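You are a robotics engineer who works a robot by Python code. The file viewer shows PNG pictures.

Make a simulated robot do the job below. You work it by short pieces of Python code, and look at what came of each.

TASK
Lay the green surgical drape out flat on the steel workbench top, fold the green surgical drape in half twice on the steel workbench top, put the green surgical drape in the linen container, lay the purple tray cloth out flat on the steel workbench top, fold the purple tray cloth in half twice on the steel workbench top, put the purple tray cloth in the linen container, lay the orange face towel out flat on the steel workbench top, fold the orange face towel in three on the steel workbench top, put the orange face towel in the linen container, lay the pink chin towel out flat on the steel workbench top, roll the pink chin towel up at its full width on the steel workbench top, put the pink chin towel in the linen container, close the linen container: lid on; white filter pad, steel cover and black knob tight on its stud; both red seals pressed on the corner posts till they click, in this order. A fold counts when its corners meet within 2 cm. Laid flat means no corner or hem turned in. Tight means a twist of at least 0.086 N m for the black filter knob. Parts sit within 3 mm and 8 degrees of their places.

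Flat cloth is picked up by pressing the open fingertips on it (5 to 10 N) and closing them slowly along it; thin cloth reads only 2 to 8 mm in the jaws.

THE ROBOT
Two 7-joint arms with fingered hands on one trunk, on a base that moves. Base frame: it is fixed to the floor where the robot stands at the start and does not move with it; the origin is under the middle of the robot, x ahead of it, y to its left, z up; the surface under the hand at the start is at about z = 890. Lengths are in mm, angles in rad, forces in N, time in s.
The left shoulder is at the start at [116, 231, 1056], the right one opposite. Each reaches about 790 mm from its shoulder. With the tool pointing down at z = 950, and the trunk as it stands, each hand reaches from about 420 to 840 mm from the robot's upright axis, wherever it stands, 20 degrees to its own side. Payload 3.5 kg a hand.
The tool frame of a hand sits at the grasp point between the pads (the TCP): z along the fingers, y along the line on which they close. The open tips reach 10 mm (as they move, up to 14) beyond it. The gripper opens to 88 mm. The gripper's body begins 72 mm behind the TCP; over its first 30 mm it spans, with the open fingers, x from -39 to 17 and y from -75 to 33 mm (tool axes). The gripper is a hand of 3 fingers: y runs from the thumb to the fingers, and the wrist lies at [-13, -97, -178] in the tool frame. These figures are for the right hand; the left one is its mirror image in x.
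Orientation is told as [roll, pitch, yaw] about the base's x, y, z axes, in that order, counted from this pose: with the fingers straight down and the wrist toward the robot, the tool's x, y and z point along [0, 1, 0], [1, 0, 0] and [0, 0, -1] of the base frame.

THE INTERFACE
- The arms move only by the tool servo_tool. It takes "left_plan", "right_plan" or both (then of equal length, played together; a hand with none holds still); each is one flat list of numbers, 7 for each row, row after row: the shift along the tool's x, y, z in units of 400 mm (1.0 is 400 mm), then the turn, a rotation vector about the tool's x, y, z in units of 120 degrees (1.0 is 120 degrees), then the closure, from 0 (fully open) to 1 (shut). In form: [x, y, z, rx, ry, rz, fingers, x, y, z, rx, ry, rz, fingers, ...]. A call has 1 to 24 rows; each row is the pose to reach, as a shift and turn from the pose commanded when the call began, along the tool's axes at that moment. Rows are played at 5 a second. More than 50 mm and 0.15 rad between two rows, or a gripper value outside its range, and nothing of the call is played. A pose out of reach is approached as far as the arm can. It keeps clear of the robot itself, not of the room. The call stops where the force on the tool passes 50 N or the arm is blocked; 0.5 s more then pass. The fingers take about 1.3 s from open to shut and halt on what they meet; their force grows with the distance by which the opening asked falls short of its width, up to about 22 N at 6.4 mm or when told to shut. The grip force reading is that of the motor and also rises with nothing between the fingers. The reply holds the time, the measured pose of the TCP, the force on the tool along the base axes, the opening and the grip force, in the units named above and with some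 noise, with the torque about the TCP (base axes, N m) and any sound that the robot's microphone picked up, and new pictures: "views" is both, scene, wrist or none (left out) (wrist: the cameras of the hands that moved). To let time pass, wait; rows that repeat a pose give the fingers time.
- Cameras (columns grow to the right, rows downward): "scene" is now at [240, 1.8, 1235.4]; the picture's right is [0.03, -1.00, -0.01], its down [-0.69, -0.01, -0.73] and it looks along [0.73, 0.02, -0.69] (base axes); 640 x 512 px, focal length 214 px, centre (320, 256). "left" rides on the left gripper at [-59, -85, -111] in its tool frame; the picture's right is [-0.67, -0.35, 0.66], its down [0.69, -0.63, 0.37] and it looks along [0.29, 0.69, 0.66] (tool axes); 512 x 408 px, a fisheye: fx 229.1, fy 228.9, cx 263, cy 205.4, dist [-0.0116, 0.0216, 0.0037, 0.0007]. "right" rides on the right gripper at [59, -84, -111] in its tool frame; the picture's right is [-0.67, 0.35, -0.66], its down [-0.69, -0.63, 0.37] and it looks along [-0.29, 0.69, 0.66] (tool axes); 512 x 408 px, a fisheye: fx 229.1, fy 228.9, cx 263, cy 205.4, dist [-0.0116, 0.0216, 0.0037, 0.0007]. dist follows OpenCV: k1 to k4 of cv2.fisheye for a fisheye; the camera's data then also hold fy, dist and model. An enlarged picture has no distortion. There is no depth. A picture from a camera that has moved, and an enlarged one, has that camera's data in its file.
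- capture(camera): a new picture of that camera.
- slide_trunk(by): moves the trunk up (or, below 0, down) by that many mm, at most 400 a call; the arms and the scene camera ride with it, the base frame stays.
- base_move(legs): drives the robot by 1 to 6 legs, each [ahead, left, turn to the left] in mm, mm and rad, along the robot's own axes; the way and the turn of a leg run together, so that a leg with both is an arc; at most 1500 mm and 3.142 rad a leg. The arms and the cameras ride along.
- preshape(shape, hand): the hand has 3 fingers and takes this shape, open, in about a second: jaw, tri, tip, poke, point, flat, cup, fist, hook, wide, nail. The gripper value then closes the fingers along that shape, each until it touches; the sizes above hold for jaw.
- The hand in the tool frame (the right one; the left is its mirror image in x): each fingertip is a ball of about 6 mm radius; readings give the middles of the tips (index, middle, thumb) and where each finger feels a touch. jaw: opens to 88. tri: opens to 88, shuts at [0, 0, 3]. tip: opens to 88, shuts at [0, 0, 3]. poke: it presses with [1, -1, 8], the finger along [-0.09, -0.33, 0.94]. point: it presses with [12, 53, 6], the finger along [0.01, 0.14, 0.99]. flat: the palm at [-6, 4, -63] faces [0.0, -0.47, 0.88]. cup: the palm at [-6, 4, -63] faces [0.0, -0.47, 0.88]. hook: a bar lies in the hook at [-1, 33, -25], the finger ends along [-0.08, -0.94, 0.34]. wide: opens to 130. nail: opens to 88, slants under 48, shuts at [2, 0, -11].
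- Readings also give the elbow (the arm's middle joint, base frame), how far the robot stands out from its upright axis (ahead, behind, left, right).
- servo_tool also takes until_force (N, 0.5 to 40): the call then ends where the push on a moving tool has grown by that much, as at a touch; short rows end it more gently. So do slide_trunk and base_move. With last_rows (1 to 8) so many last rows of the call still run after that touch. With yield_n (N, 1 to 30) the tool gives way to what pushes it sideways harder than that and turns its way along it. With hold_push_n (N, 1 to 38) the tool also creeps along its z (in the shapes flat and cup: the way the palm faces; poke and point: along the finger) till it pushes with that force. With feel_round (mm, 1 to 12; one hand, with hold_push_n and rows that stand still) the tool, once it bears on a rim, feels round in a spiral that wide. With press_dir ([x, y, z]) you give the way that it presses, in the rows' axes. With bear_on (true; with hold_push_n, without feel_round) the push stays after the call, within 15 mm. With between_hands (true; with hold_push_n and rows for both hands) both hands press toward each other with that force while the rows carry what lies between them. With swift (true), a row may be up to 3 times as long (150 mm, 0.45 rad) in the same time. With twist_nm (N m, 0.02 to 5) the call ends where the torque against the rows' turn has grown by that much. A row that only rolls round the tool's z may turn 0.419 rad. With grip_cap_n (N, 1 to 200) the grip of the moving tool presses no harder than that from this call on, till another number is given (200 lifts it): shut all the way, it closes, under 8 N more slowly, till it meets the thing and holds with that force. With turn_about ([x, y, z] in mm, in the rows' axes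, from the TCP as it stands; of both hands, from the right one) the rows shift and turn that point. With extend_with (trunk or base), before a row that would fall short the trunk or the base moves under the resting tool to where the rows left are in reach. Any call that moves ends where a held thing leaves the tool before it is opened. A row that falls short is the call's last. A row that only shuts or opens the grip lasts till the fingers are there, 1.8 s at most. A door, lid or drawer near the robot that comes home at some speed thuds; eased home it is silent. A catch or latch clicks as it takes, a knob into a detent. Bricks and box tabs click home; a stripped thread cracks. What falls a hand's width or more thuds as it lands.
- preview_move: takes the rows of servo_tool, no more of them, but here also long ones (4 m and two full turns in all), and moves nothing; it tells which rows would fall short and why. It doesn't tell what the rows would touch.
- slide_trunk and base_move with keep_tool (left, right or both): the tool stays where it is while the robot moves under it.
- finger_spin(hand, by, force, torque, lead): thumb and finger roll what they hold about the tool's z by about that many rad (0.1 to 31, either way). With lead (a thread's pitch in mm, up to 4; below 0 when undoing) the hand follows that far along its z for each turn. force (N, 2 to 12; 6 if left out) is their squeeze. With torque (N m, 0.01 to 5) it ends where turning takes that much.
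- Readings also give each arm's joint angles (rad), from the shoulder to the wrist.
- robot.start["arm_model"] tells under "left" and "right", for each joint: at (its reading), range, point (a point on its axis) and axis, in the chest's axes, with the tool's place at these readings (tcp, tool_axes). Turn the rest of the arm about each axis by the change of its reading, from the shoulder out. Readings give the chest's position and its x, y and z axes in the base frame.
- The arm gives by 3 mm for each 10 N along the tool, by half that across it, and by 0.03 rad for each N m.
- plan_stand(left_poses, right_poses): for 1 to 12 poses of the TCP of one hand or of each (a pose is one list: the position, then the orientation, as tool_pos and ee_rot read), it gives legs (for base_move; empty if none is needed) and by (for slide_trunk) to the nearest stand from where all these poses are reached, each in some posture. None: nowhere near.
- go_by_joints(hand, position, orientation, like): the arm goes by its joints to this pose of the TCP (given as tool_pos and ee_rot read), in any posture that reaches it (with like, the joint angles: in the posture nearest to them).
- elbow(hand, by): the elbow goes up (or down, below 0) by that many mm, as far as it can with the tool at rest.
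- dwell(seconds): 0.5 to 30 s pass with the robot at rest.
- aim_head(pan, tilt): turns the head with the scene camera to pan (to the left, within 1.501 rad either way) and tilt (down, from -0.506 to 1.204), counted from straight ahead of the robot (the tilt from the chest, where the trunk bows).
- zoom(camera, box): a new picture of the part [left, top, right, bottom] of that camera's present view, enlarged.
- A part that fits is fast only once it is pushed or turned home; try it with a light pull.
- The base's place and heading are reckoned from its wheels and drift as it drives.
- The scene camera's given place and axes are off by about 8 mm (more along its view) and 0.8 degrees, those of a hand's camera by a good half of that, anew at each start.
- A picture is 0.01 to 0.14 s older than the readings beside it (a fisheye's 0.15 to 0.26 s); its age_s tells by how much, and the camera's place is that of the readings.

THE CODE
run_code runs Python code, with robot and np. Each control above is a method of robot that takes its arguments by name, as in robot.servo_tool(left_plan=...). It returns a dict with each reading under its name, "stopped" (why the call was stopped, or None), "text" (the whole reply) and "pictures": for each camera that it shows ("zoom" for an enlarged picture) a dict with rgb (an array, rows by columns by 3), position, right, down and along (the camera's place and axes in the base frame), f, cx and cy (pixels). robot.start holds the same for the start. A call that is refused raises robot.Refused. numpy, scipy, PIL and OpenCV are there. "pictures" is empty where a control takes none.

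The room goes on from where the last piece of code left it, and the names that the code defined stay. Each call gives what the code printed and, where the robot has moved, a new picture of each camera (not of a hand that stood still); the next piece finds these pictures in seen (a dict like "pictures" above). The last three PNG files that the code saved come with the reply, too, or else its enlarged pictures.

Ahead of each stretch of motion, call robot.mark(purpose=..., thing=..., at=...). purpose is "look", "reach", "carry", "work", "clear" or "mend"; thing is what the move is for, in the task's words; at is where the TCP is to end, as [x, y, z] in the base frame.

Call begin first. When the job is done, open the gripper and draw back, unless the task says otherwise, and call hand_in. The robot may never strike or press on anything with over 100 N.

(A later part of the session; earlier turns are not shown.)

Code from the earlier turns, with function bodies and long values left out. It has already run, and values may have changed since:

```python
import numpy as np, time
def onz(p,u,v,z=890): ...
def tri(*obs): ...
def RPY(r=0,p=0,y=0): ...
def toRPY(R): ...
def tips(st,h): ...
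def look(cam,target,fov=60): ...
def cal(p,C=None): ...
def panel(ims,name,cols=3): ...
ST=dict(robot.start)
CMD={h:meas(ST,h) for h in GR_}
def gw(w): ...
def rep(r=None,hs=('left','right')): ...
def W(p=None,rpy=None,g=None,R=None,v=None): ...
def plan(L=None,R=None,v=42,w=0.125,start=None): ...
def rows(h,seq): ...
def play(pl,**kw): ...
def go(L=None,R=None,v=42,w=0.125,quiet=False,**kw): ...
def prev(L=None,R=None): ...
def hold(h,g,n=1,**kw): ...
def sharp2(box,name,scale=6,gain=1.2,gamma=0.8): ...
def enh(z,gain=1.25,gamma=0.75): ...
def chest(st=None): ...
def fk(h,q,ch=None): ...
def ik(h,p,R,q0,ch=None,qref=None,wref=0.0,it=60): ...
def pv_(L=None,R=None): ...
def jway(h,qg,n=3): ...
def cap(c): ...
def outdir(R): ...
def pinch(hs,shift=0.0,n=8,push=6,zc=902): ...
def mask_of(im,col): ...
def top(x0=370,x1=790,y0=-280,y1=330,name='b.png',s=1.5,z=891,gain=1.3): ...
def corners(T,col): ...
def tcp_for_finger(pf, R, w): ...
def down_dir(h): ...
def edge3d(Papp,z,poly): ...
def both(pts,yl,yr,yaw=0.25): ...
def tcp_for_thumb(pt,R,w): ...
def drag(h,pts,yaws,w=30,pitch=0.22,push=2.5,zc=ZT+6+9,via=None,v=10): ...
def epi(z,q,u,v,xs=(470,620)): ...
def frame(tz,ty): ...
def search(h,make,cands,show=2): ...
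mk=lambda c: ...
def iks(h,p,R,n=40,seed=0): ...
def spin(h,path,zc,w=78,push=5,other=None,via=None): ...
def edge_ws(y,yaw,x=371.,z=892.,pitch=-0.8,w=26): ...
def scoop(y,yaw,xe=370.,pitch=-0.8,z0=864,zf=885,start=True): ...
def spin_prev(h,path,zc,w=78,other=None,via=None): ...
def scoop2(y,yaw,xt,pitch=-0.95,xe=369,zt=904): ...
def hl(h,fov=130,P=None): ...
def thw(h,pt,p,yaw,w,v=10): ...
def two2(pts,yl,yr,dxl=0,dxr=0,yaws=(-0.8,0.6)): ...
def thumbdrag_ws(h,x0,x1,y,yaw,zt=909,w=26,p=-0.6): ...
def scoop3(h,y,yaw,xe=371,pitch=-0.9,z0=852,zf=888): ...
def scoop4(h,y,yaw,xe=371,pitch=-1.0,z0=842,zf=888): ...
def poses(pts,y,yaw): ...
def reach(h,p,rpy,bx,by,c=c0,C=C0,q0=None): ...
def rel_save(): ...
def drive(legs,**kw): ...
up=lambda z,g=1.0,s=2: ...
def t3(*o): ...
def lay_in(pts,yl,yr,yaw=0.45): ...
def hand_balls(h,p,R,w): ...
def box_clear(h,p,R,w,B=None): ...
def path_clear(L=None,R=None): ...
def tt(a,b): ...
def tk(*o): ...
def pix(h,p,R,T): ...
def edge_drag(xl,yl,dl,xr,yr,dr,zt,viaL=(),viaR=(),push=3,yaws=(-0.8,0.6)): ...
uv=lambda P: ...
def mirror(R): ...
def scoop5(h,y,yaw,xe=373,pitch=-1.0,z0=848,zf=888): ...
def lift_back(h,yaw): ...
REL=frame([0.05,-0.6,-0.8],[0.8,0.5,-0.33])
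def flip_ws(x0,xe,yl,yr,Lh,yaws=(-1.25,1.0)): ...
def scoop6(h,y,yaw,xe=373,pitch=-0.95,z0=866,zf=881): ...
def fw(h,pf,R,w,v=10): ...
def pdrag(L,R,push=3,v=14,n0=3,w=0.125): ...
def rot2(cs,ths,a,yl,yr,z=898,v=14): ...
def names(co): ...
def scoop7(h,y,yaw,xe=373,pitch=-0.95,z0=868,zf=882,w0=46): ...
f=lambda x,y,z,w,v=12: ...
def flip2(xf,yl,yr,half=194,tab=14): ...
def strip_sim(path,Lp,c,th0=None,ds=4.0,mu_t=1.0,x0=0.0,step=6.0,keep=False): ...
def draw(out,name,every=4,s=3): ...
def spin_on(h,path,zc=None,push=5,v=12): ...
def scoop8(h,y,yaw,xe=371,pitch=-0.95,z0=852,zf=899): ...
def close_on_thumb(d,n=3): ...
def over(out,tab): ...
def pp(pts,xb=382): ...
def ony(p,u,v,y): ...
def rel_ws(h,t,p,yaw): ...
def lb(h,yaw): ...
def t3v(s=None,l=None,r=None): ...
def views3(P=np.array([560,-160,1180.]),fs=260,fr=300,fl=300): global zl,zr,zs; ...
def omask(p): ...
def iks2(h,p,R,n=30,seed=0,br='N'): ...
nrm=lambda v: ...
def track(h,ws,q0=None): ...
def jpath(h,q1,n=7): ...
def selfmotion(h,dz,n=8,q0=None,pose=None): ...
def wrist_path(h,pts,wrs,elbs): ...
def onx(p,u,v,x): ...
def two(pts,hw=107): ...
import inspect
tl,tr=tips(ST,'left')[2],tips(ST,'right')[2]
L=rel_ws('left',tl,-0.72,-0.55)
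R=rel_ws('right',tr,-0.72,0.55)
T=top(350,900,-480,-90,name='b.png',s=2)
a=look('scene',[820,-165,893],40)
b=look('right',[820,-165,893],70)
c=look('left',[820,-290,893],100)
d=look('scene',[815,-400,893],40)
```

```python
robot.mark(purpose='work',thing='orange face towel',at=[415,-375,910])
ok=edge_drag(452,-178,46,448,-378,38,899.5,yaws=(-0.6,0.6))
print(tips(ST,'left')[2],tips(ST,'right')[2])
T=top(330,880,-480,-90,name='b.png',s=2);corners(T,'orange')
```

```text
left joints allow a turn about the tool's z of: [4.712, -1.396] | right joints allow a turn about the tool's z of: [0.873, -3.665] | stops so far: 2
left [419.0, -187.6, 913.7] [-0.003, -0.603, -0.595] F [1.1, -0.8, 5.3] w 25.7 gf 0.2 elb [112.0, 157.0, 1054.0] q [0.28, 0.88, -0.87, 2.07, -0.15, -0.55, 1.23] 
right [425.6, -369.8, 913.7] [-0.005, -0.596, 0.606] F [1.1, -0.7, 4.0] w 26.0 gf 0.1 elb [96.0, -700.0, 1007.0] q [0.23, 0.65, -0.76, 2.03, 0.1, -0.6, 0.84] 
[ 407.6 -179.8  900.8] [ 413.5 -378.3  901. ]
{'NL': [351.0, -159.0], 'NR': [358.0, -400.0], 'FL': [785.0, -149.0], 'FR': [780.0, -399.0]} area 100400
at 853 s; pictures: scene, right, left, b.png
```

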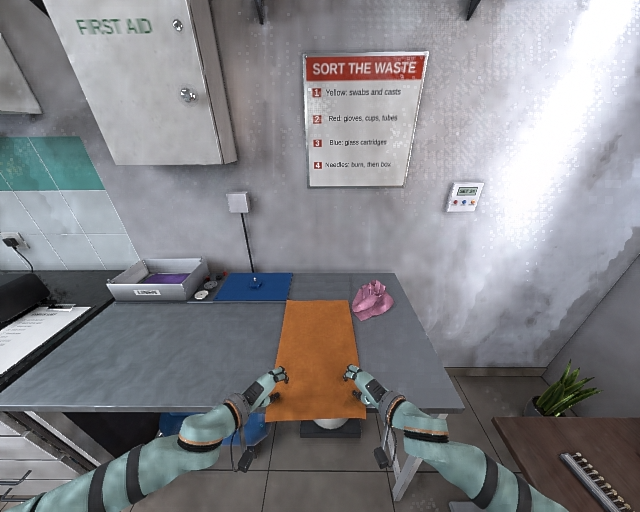

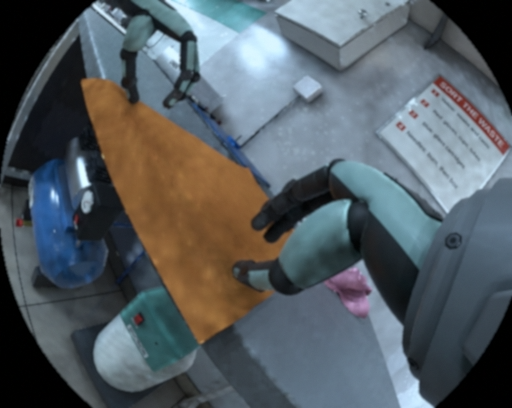

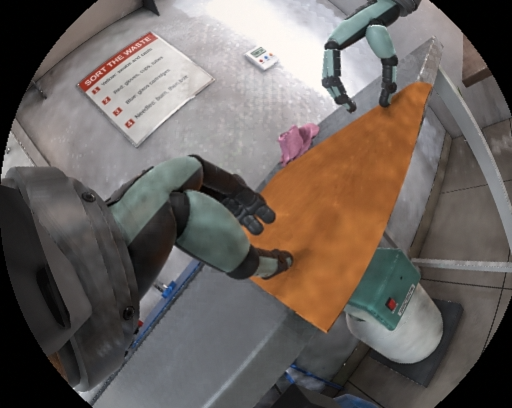

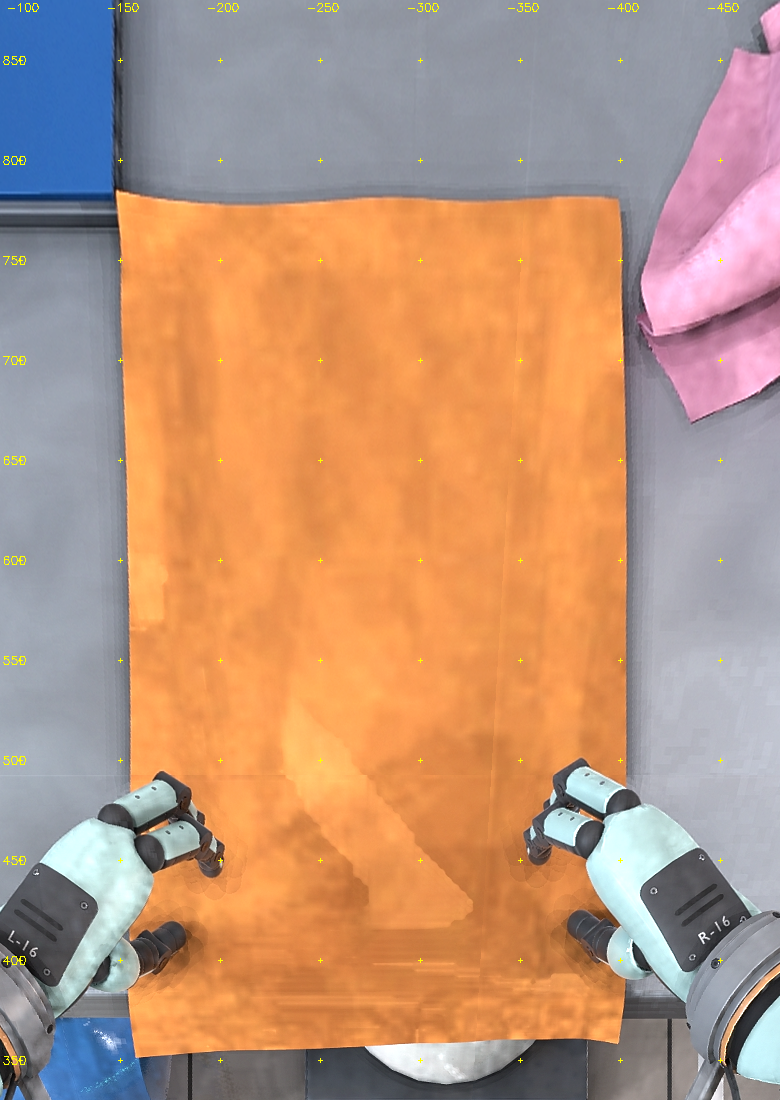

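```python
a=look('scene',[354,-159,888],40);b=look('left',[354,-159,888],70);c=look('scene',[358,-400,888],40);d=look('right',[358,-400,888],70)
panel([up(a,1,1),up(b,0.8,1),up(c,1,1),up(d,0.8,1)],'a.png',2)
```

```text
at 853 s; pictures: a.png
```

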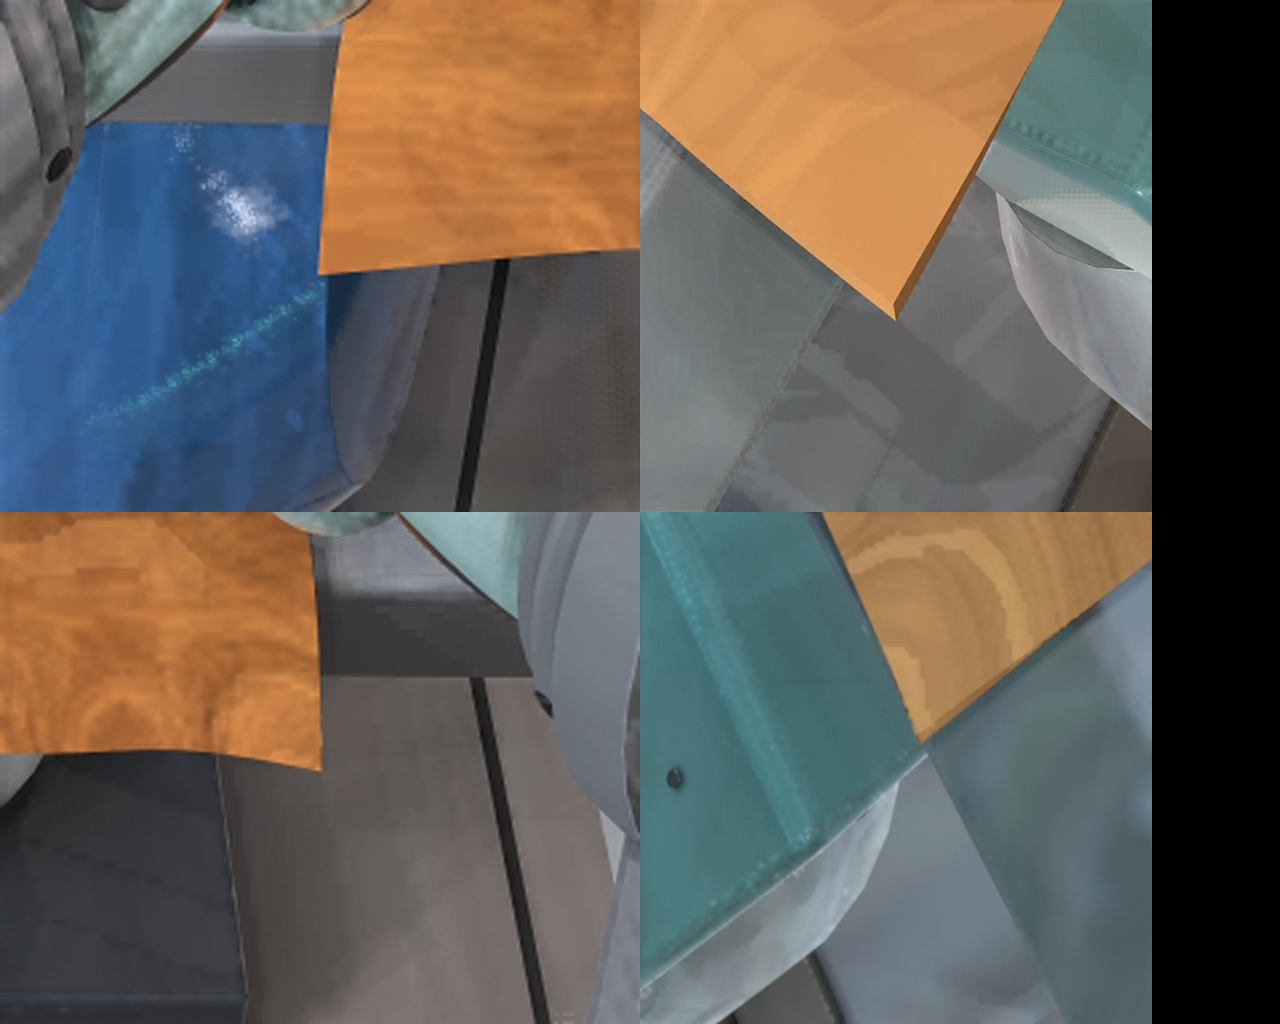

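```python
print(tri((cal(a),318,275),(cal(b),894-640,312)))
print(tri((cal(c),321,771-512),(cal(d),921-640,740-512)))
```

```text
(array([ 356., -155.,  880.]), [0.3, 0.3])
(array([ 361.2, -400.4,  883.9]), [0.2, 0.2])
at 853 s; pictures: none, as the robot has not moved
```

```python
import time
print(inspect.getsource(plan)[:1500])
def simflip(pw,c,mu,Xfar=776,Lp=403):
    path=[(Xfar-x,h,a) for x,h,a in pw]
    th,out=strip_sim(path,Lp,c,mu_t=mu,ds=5.0,step=8)
    X,Z=out[-1];i=np.argmax(X);ds=Lp/(len(X)-1)
    # material position of spine tip from pinch, height of loop
    return out,dict(far=round(Xfar-X[0],1),spine=round(Xfar-X[i],1),flapmat=round((len(X)-1-i)*ds+13,1),H=round(Z.max(),1))
pw=[(373,0,0),(373,14,0.6),(392,55,0.8),(435,95,1.1),(485,112,1.4),(535,92,1.65),(575,58,1.85),(600,30,1.95),(608,20,1.95)]
for c,mu in[(22,0.4),(22,0.25),(17,0.4)]:
    t=time.time();out,res=simflip(pw,c,mu);print(c,mu,res,round(time.time()-t,1))
    if (c,mu)==(22,0.4): draw(out,'a.png',3)
```

```text
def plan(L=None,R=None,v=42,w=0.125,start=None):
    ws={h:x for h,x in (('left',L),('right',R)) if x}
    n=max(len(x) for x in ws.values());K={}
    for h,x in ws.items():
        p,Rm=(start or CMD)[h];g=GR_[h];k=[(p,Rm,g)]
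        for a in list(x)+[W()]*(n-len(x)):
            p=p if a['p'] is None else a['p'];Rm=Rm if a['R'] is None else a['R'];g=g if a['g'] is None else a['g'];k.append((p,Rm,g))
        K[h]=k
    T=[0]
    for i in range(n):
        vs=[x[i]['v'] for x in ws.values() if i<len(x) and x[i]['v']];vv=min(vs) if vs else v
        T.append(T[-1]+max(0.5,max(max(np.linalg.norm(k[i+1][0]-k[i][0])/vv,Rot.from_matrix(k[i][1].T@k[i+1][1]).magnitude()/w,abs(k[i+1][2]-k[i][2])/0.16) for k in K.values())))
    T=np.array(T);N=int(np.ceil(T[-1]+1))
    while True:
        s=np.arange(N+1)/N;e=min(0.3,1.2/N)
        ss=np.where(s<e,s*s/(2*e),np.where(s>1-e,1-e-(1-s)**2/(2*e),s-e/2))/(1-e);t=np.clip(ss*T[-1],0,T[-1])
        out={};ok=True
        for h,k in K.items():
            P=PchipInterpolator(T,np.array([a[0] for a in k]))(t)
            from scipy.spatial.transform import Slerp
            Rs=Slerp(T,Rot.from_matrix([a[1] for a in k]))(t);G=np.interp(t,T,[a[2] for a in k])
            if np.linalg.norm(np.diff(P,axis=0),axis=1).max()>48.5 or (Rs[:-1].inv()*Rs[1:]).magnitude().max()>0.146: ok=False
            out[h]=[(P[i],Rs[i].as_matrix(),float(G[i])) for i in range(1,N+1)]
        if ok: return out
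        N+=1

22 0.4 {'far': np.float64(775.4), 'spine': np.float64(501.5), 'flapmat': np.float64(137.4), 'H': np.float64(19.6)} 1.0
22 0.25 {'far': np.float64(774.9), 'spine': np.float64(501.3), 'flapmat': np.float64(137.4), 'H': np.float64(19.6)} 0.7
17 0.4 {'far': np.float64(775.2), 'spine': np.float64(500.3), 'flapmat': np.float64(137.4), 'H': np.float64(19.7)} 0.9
at 853 s; pictures: a.png
```

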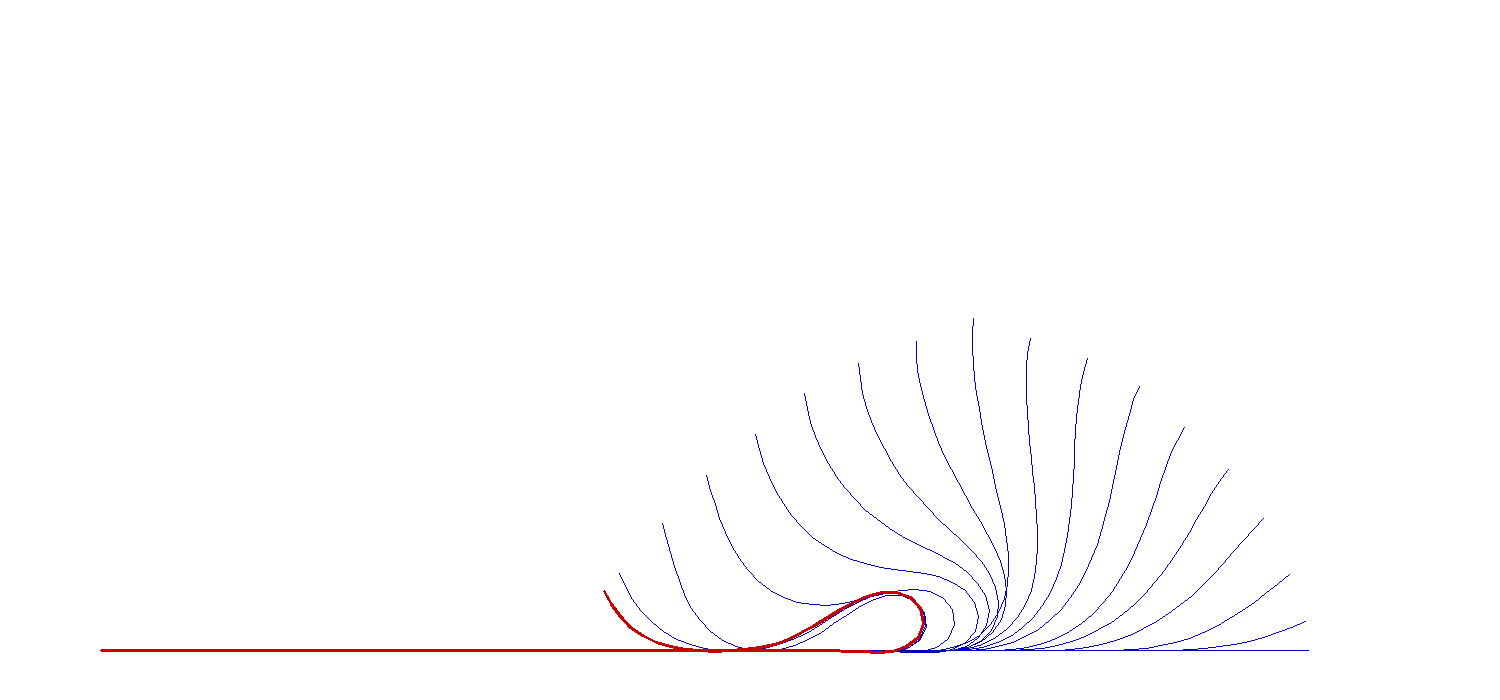

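```python
YL,YR=-171,-384
L=lb('left',-0.55)+scoop8('left',YL,-0.55,xe=368.5,zf=898)
R=lb('right',0.55)+scoop8('right',YR,0.55,xe=372,zf=898)
L[1]=thw('left',[350,-170,922],-0.8,-0.55,44,28)
print(pv_(L,R))
for h,x in(('left',L),('right',R)):
    t=track(h,x);print(h,[(a[1],a[2][2]) for a in t][::2],t[-1][0])
robot.mark(purpose='reach',thing='orange face towel',at=[float(v) for v in R[-1]['p']])
r=go(L,R)
print(tips(ST,'left'),tips(ST,'right'))
zl=hl('left',110);zr=hl('right',110);zs=look('scene',[380,-278,900],140)
panel([up(zl,0.8,1.2),up(zr,0.8,1.2),up(zs,0.9,1.2)],'a.png',2)
```

```text
(True, 14, 'every row is in reach')
left [(np.float64(0.0), 1046.0), (np.float64(0.0), 1025.0), (np.float64(0.0), 1002.0), (np.float64(0.0), 976.0), (np.float64(0.0), 970.0), (np.float64(0.0), 971.0), (np.float64(0.0), 977.0)] [-0.24, 0.46, -0.44, 1.99, -0.44, 0.1, 0.68]
right [(np.float64(0.0), 1005.0), (np.float64(0.0), 992.0), (np.float64(0.0), 982.0), (np.float64(0.0), 968.0), (np.float64(0.0), 962.0), (np.float64(0.0), 962.0), (np.float64(0.0), 966.0)] [-0.19, 0.39, -0.51, 1.97, -0.29, 0.03, 0.5]
left joints allow a turn about the tool's z of: [3.316, -1.047] | right joints allow a turn about the tool's z of: [0.524, -3.491] | stops so far: 2
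left [377.4, -173.9, 913.6] [-0.002, -0.951, -0.551] F [-0.1, 0.4, -0.4] w 25.0 gf 0.0 elb [-52.0, 52.0, 974.0] q [-0.28, 0.4, -0.37, 2.0, -1.01, 0.17, 1.17] 
right [379.1, -379.2, 914.4] [0.007, -0.95, 0.546] F [0.0, -0.4, 0.0] w 27.9 gf 0.0 elb [-34.0, -632.0, 970.0] q [-0.2, 0.38, -0.51, 1.97, -0.49, 0.04, 0.68] 
[[ 385.5 -184.8  926.5]
 [ 392.6 -172.9  926.6]
 [ 370.5 -170.2  899.9]] [[ 387.7 -368.5  929.1]
 [ 395.1 -379.9  927.4]
 [ 370.6 -384.3  895.4]]
at 857 s; pictures: scene, right, left, a.png
```

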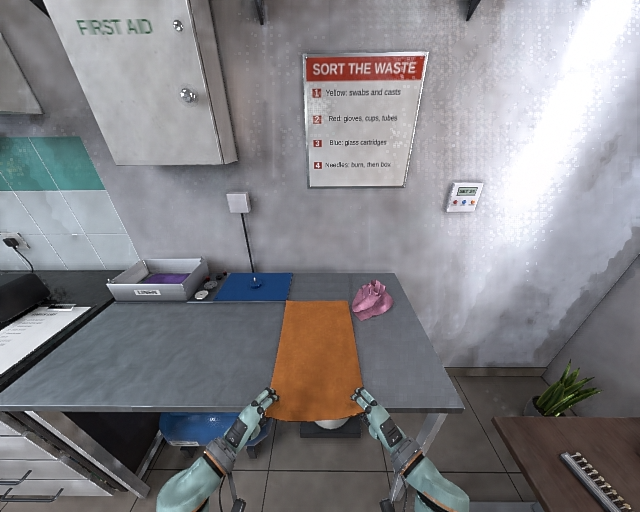

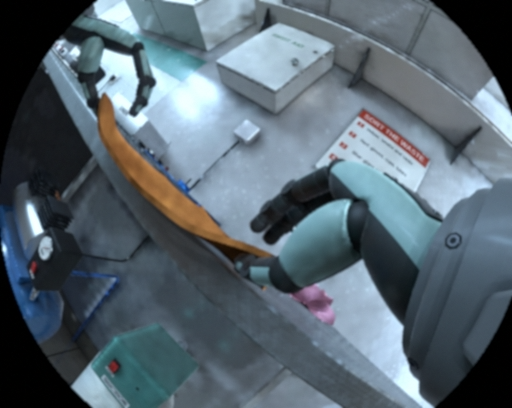

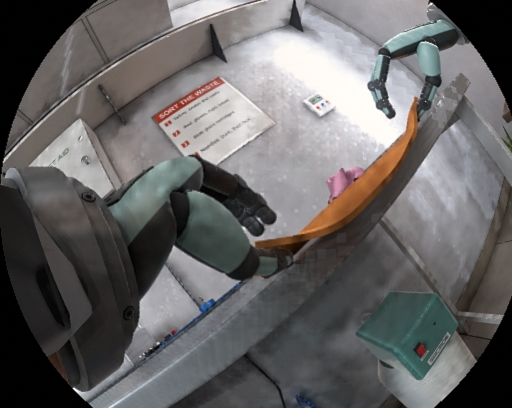

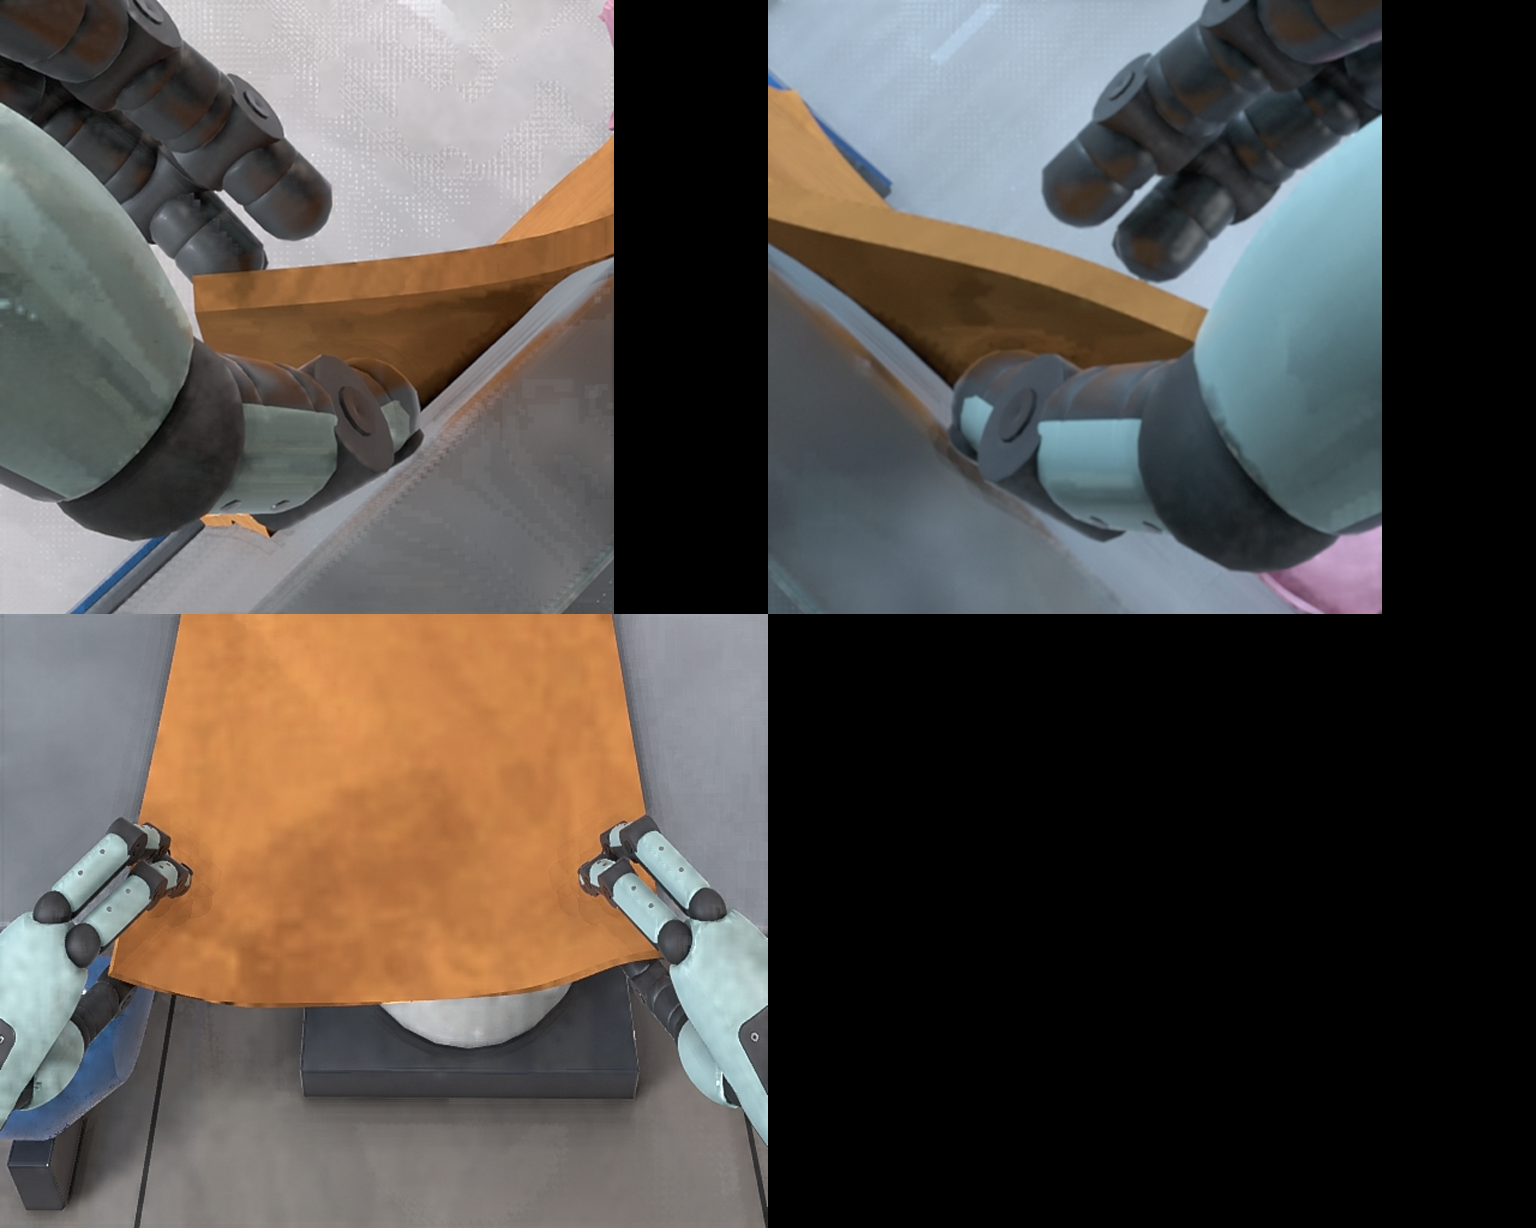

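```python
r=close_on_thumb({'left':([369.5,YL,898],-0.95,-0.55),'right':([373,YR,898],-0.95,0.55)},n=4)
zl=hl('left',110);zr=hl('right',110);zs=look('scene',[380,-278,900],140)
panel([up(zl,0.8,1.2),up(zr,0.8,1.2),up(zs,0.9,1.2)],'a.png',2)
print(tips(ST,'left'),tips(ST,'right'))
T=top(330,880,-480,-90,name='b.png',s=2);corners(T,'orange')
```

```text
left joints allow a turn about the tool's z of: [3.316, -1.047] | right joints allow a turn about the tool's z of: [0.524, -3.665] | stops so far: 2
left [372.1, -170.5, 905.1] [-0.001, -0.953, -0.553] F [-0.1, -0.1, 0.4] w 0.1 gf 13.0 elb [-59.0, 38.0, 977.0] q [-0.3, 0.36, -0.34, 1.97, -1.02, 0.24, 1.12] 
right [374.0, -382.1, 905.9] [0.007, -0.95, 0.547] F [-0.1, 0.3, 1.4] w 0.2 gf 12.7 elb [-43.0, -631.0, 967.0] q [-0.22, 0.37, -0.5, 1.95, -0.51, 0.09, 0.66] 
[[ 373.9 -178.   906.6]
 [ 381.5 -165.7  905.4]
 [ 368.8 -169.5  894.9]] [[ 375.7 -375.1  906.7]
 [ 382.7 -387.3  905.1]
 [ 373.  -383.9  896.4]]
{'NL': [362.0, -164.0], 'NR': [368.0, -388.0], 'FL': [782.0, -148.0], 'FR': [777.0, -397.0]} area 103573
at 859 s; pictures: scene, right, left, a.png, b.png
```

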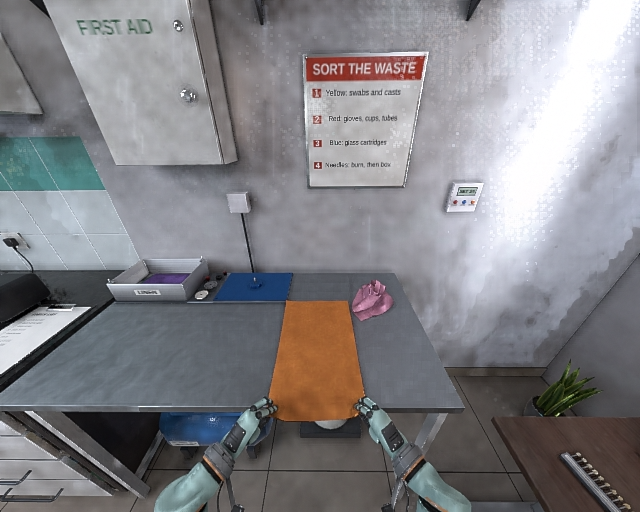

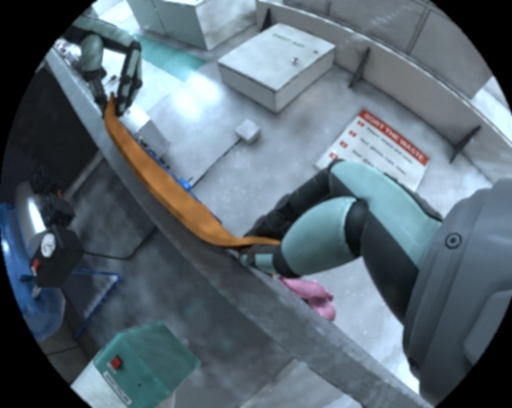

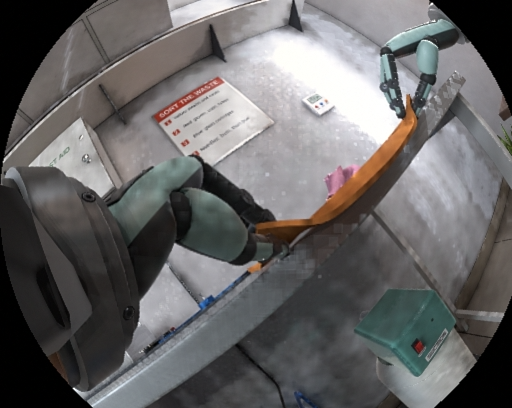

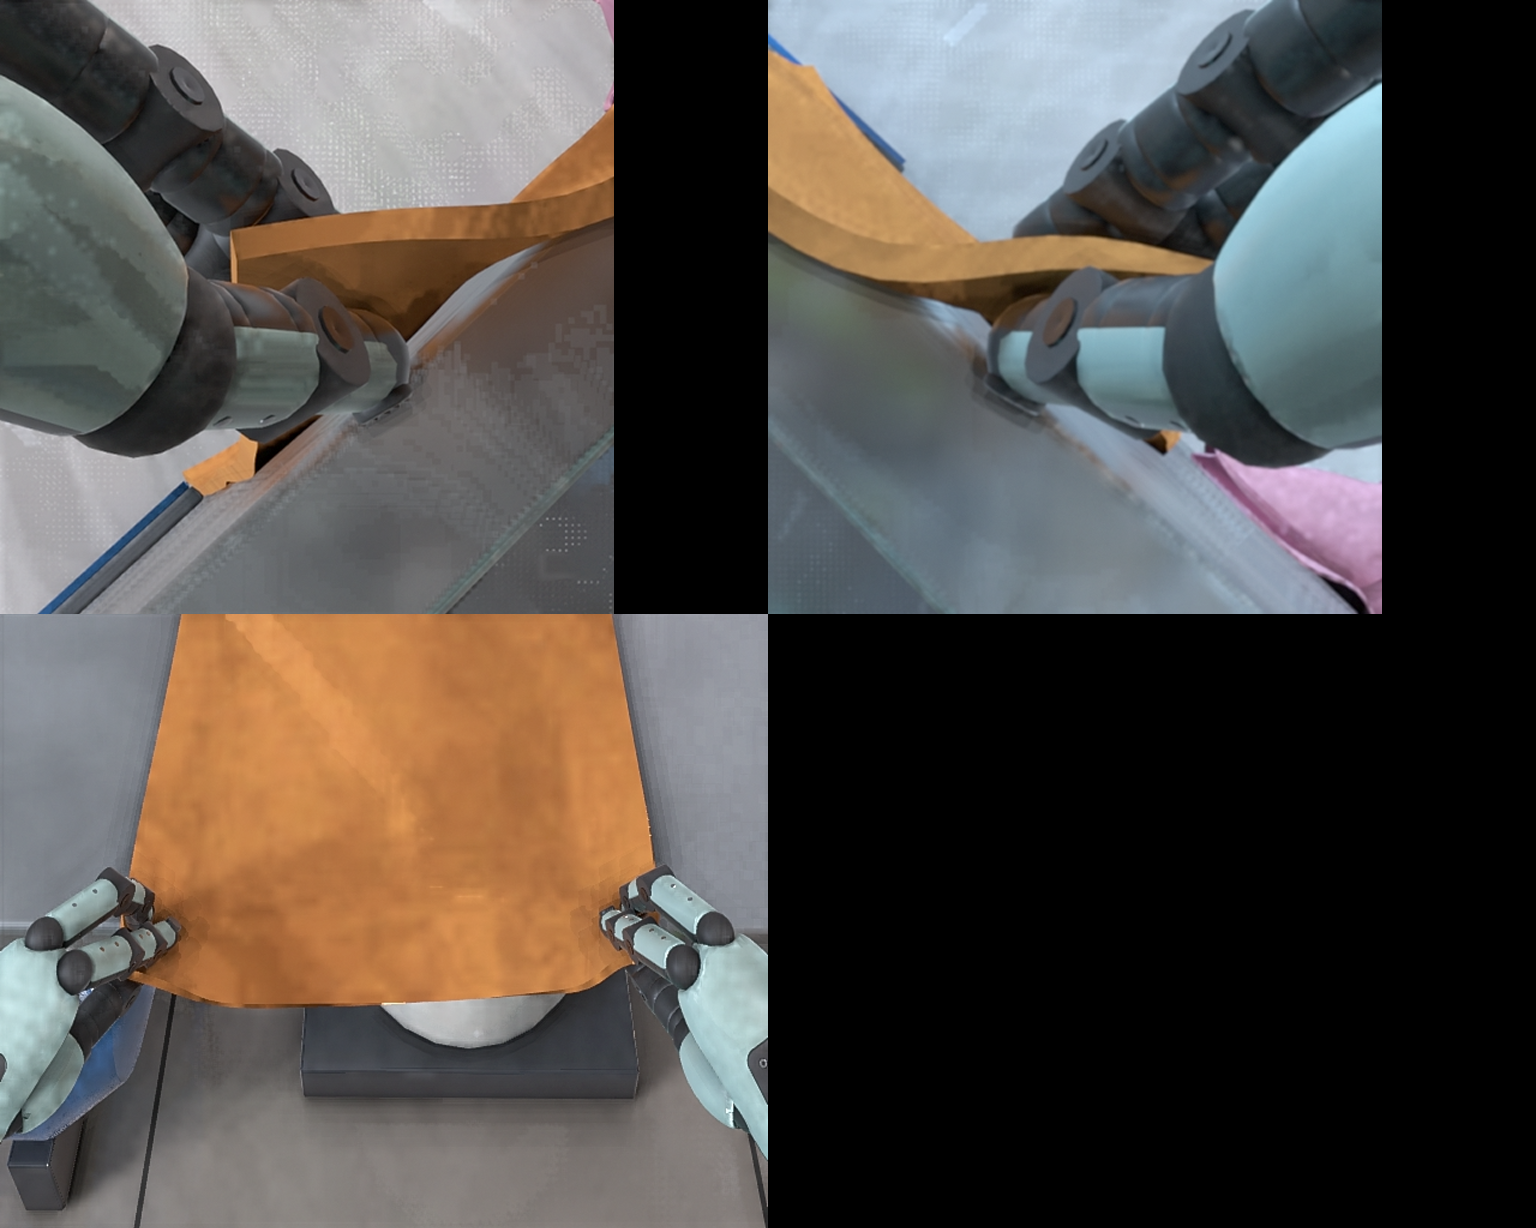

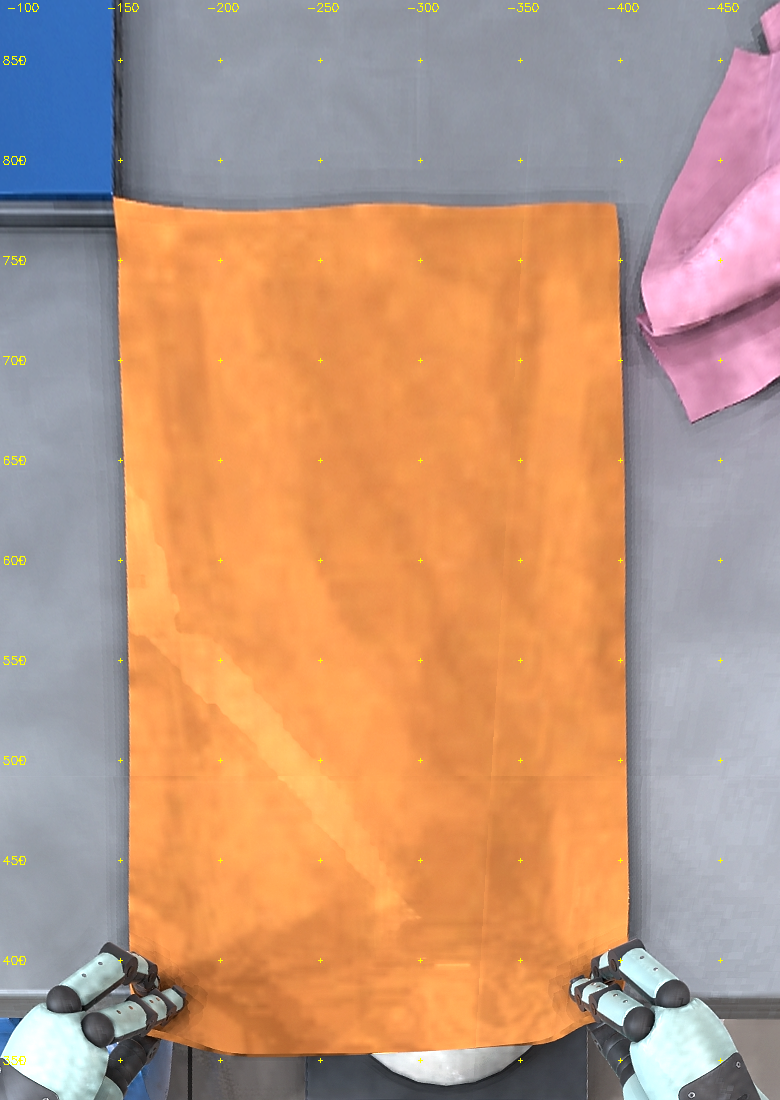

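```python
oL=[RPY(0,-0.7,-0.65),RPY(-0.05,-0.42,-0.72),RPY(-0.1,-0.15,-0.72),RPY(-0.25,0.05,-0.45),RPY(-0.42,0.22,0.0),RPY(-0.55,0.3,0.4),REL]
pts=[(391,948),(430,986),(480,1002),(528,985),(568,951),(591,926),(599,915)]
dl=[-3,-4,-6,-7,-9,-10,-10]
L=[W([x+d,-170.3,z],R=o,v=22) for (x,z),o,d in zip(pts,oL,dl)];R=[W([x,-384,z],R=mirror(o),v=22) for (x,z),o in zip(pts,oL)]
print(pv_(L,R),toRPY(REL))
for h,x in(('left',L),('right',R)):
    t=track(h,x);print(h,[(float(a[1]),a[2][2]) for a in t][::2],t[-1][0])
```

```text
(True, 21, 'every row is in reach') [-0.6  0.3  0.6]
left [(0.0, 986.0), (0.0, 1069.0), (0.0, 1152.0), (0.0, 1205.0), (0.0, 1206.0), (0.0, 1190.0), (0.0, 1171.0), (0.0, 1154.0), (0.0, 1135.0), (0.0, 1110.0), (0.0, 1084.0)] [0.81, 0.57, -0.72, 1.34, 1.05, -1.27, 1.9]
right [(0.0, 974.0), (0.0, 1023.0), (0.0, 1086.0), (0.0, 1136.0), (0.0, 1154.0), (0.0, 1153.0), (0.0, 1143.0), (0.0, 1134.0), (0.0, 1119.0), (0.0, 1100.0), (0.0, 1081.0)] [0.87, 0.43, -0.7, 1.23, 0.99, -1.29, 1.9]
at 859 s; pictures: scene
```

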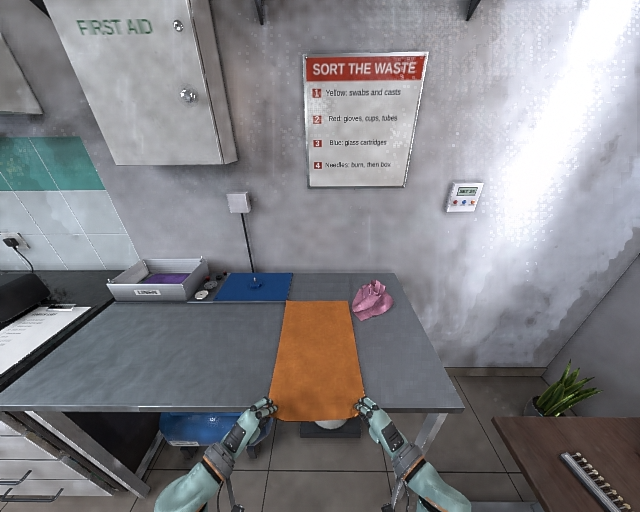

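```python
robot.mark(purpose='work',thing='orange face towel',at=[599,-384,915])
r=go(L,R)
T=top(400,850,-480,-90,name='b.png',s=2)
zl=look('left',[560,-200,900],200);zr=look('right',[560,-360,900],200)
panel([up(zl,0.8,1.5),up(zr,0.8,1.5)],'a.png',2)
```

```text
left joints allow a turn about the tool's z of: [1.92, -1.222] | right joints allow a turn about the tool's z of: [1.047, -1.745] | stops so far: 2
left [590.3, -168.9, 915.8] [-0.562, 0.33, 0.555] F [0.5, 0.6, -0.3] w 0.1 gf 12.9 elb [326.0, 47.0, 1261.0] q [1.51, 0.76, -1.96, 1.4, 1.23, -0.54, 2.37] 
right [598.6, -384.0, 914.2] [0.572, 0.331, -0.559] F [-0.4, 0.1, 0.5] w 0.2 gf 12.7 elb [300.0, -644.0, 1152.0] q [1.11, 0.64, -1.22, 1.3, 1.15, -1.01, 2.14]
at 864 s; pictures: scene, right, left, b.png, a.png
```

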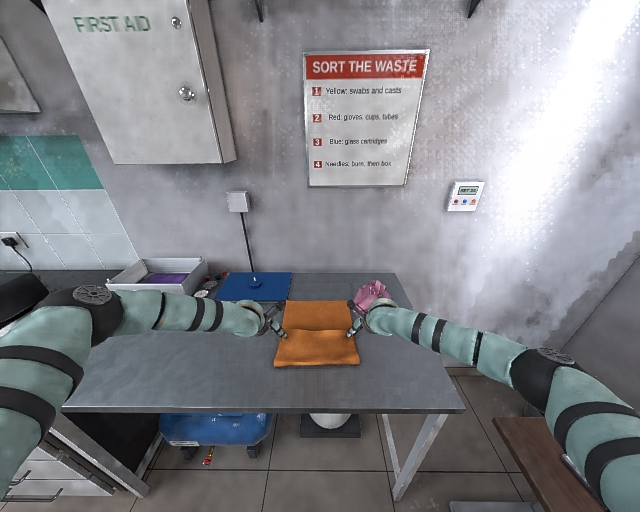

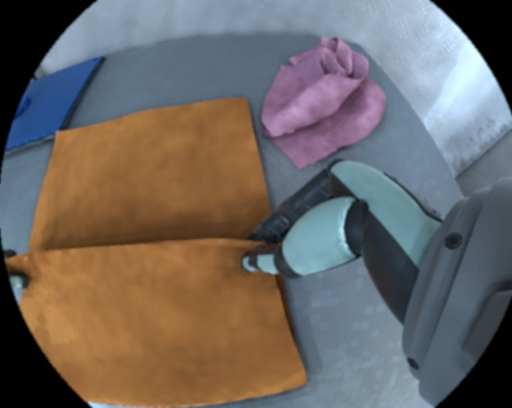

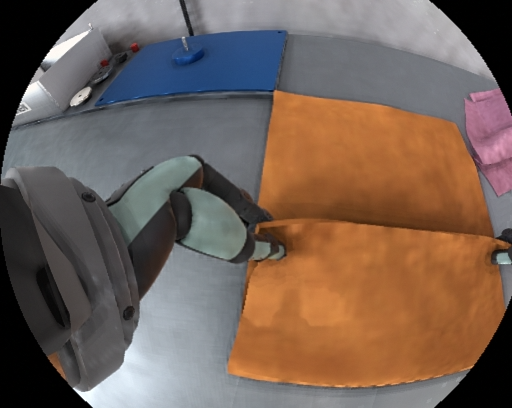

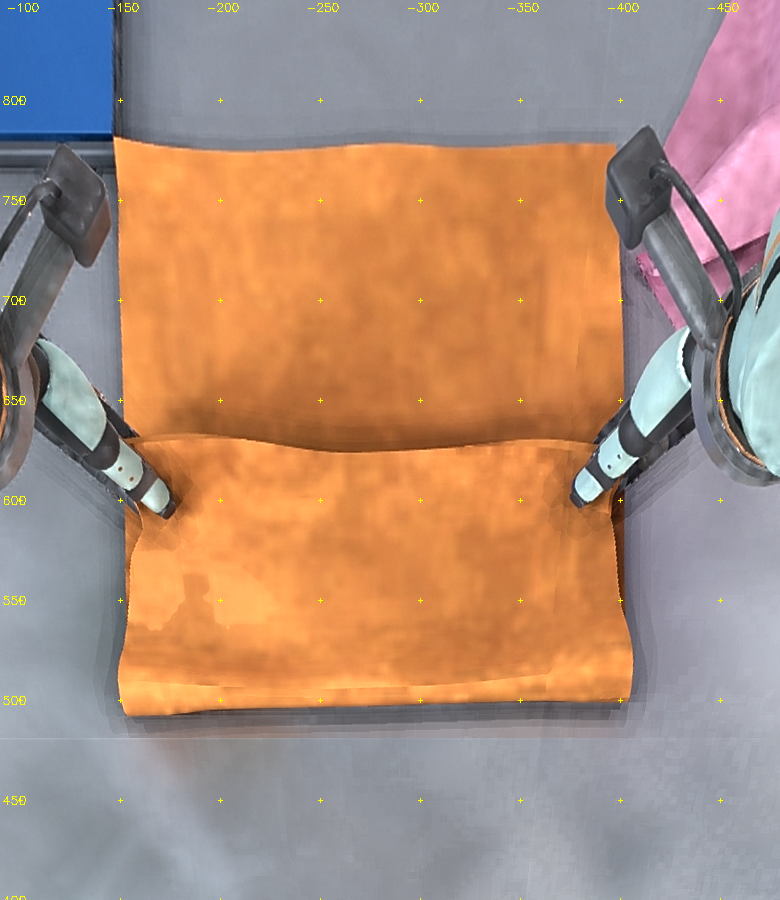

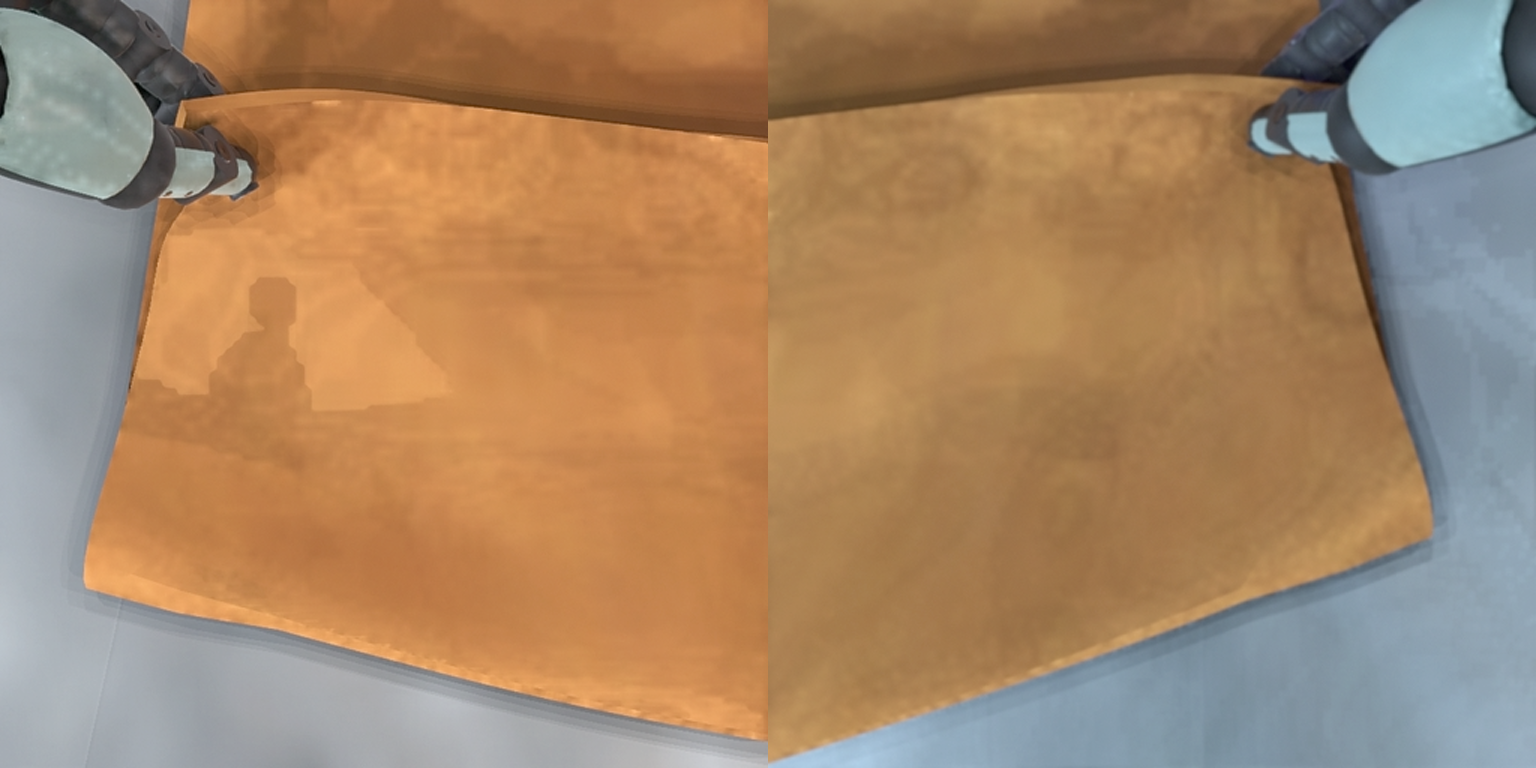

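```python
def rel_flip(h,dz=0):
    s=1 if h=='left' else -1;p,Rm=CMD[h]
    return [W(p+[1,0,-1+dz],g=gw(6),v=8),W(p+[4,1*s,0+dz],g=gw(20),v=8),W(p+[9,14*s,5+dz],g=gw(24),v=10),W(p+[12,30*s,16+dz],g=gw(26),v=16),
            W(p+[4,40*s,48],R=(RPY(-0.35,0.1,0.2) if s>0 else mirror(RPY(-0.35,0.1,0.2))),g=gw(26),v=24)]
L=rel_flip('left');R=rel_flip('right');print(pv_(L,R))
robot.mark(purpose='clear',thing='orange face towel',at=[float(v) for v in R[-1]['p']])
r=go(L,R)
T=top(400,850,-480,-90,name='b.png',s=2,z=898)
zl=look('left',[560,-200,900],160);zr=look('right',[560,-360,900],160)
panel([up(zl,0.8,1.5),up(zr,0.8,1.5)],'a.png',2)
```

```text
(True, 10, 'every row is in reach')
left joints allow a turn about the tool's z of: [1.571, -1.571] | right joints allow a turn about the tool's z of: [1.396, -0.524] | stops so far: 2
left [593.2, -129.8, 962.8] [-0.349, 0.103, 0.202] F [-1.4, 0.4, -0.1] w 27.4 gf 0.1 elb [316.0, 67.0, 1307.0] q [1.66, 0.87, -2.05, 1.48, 1.28, -0.5, 1.84] 
right [602.8, -424.8, 962.8] [0.359, 0.098, -0.2] F [-0.1, 0.0, -0.4] w 27.9 gf 0.1 elb [295.0, -673.0, 1190.0] q [1.19, 0.78, -1.24, 1.4, 1.23, -1.03, 1.65]
at 867 s; pictures: scene, right, left, b.png, a.png
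```

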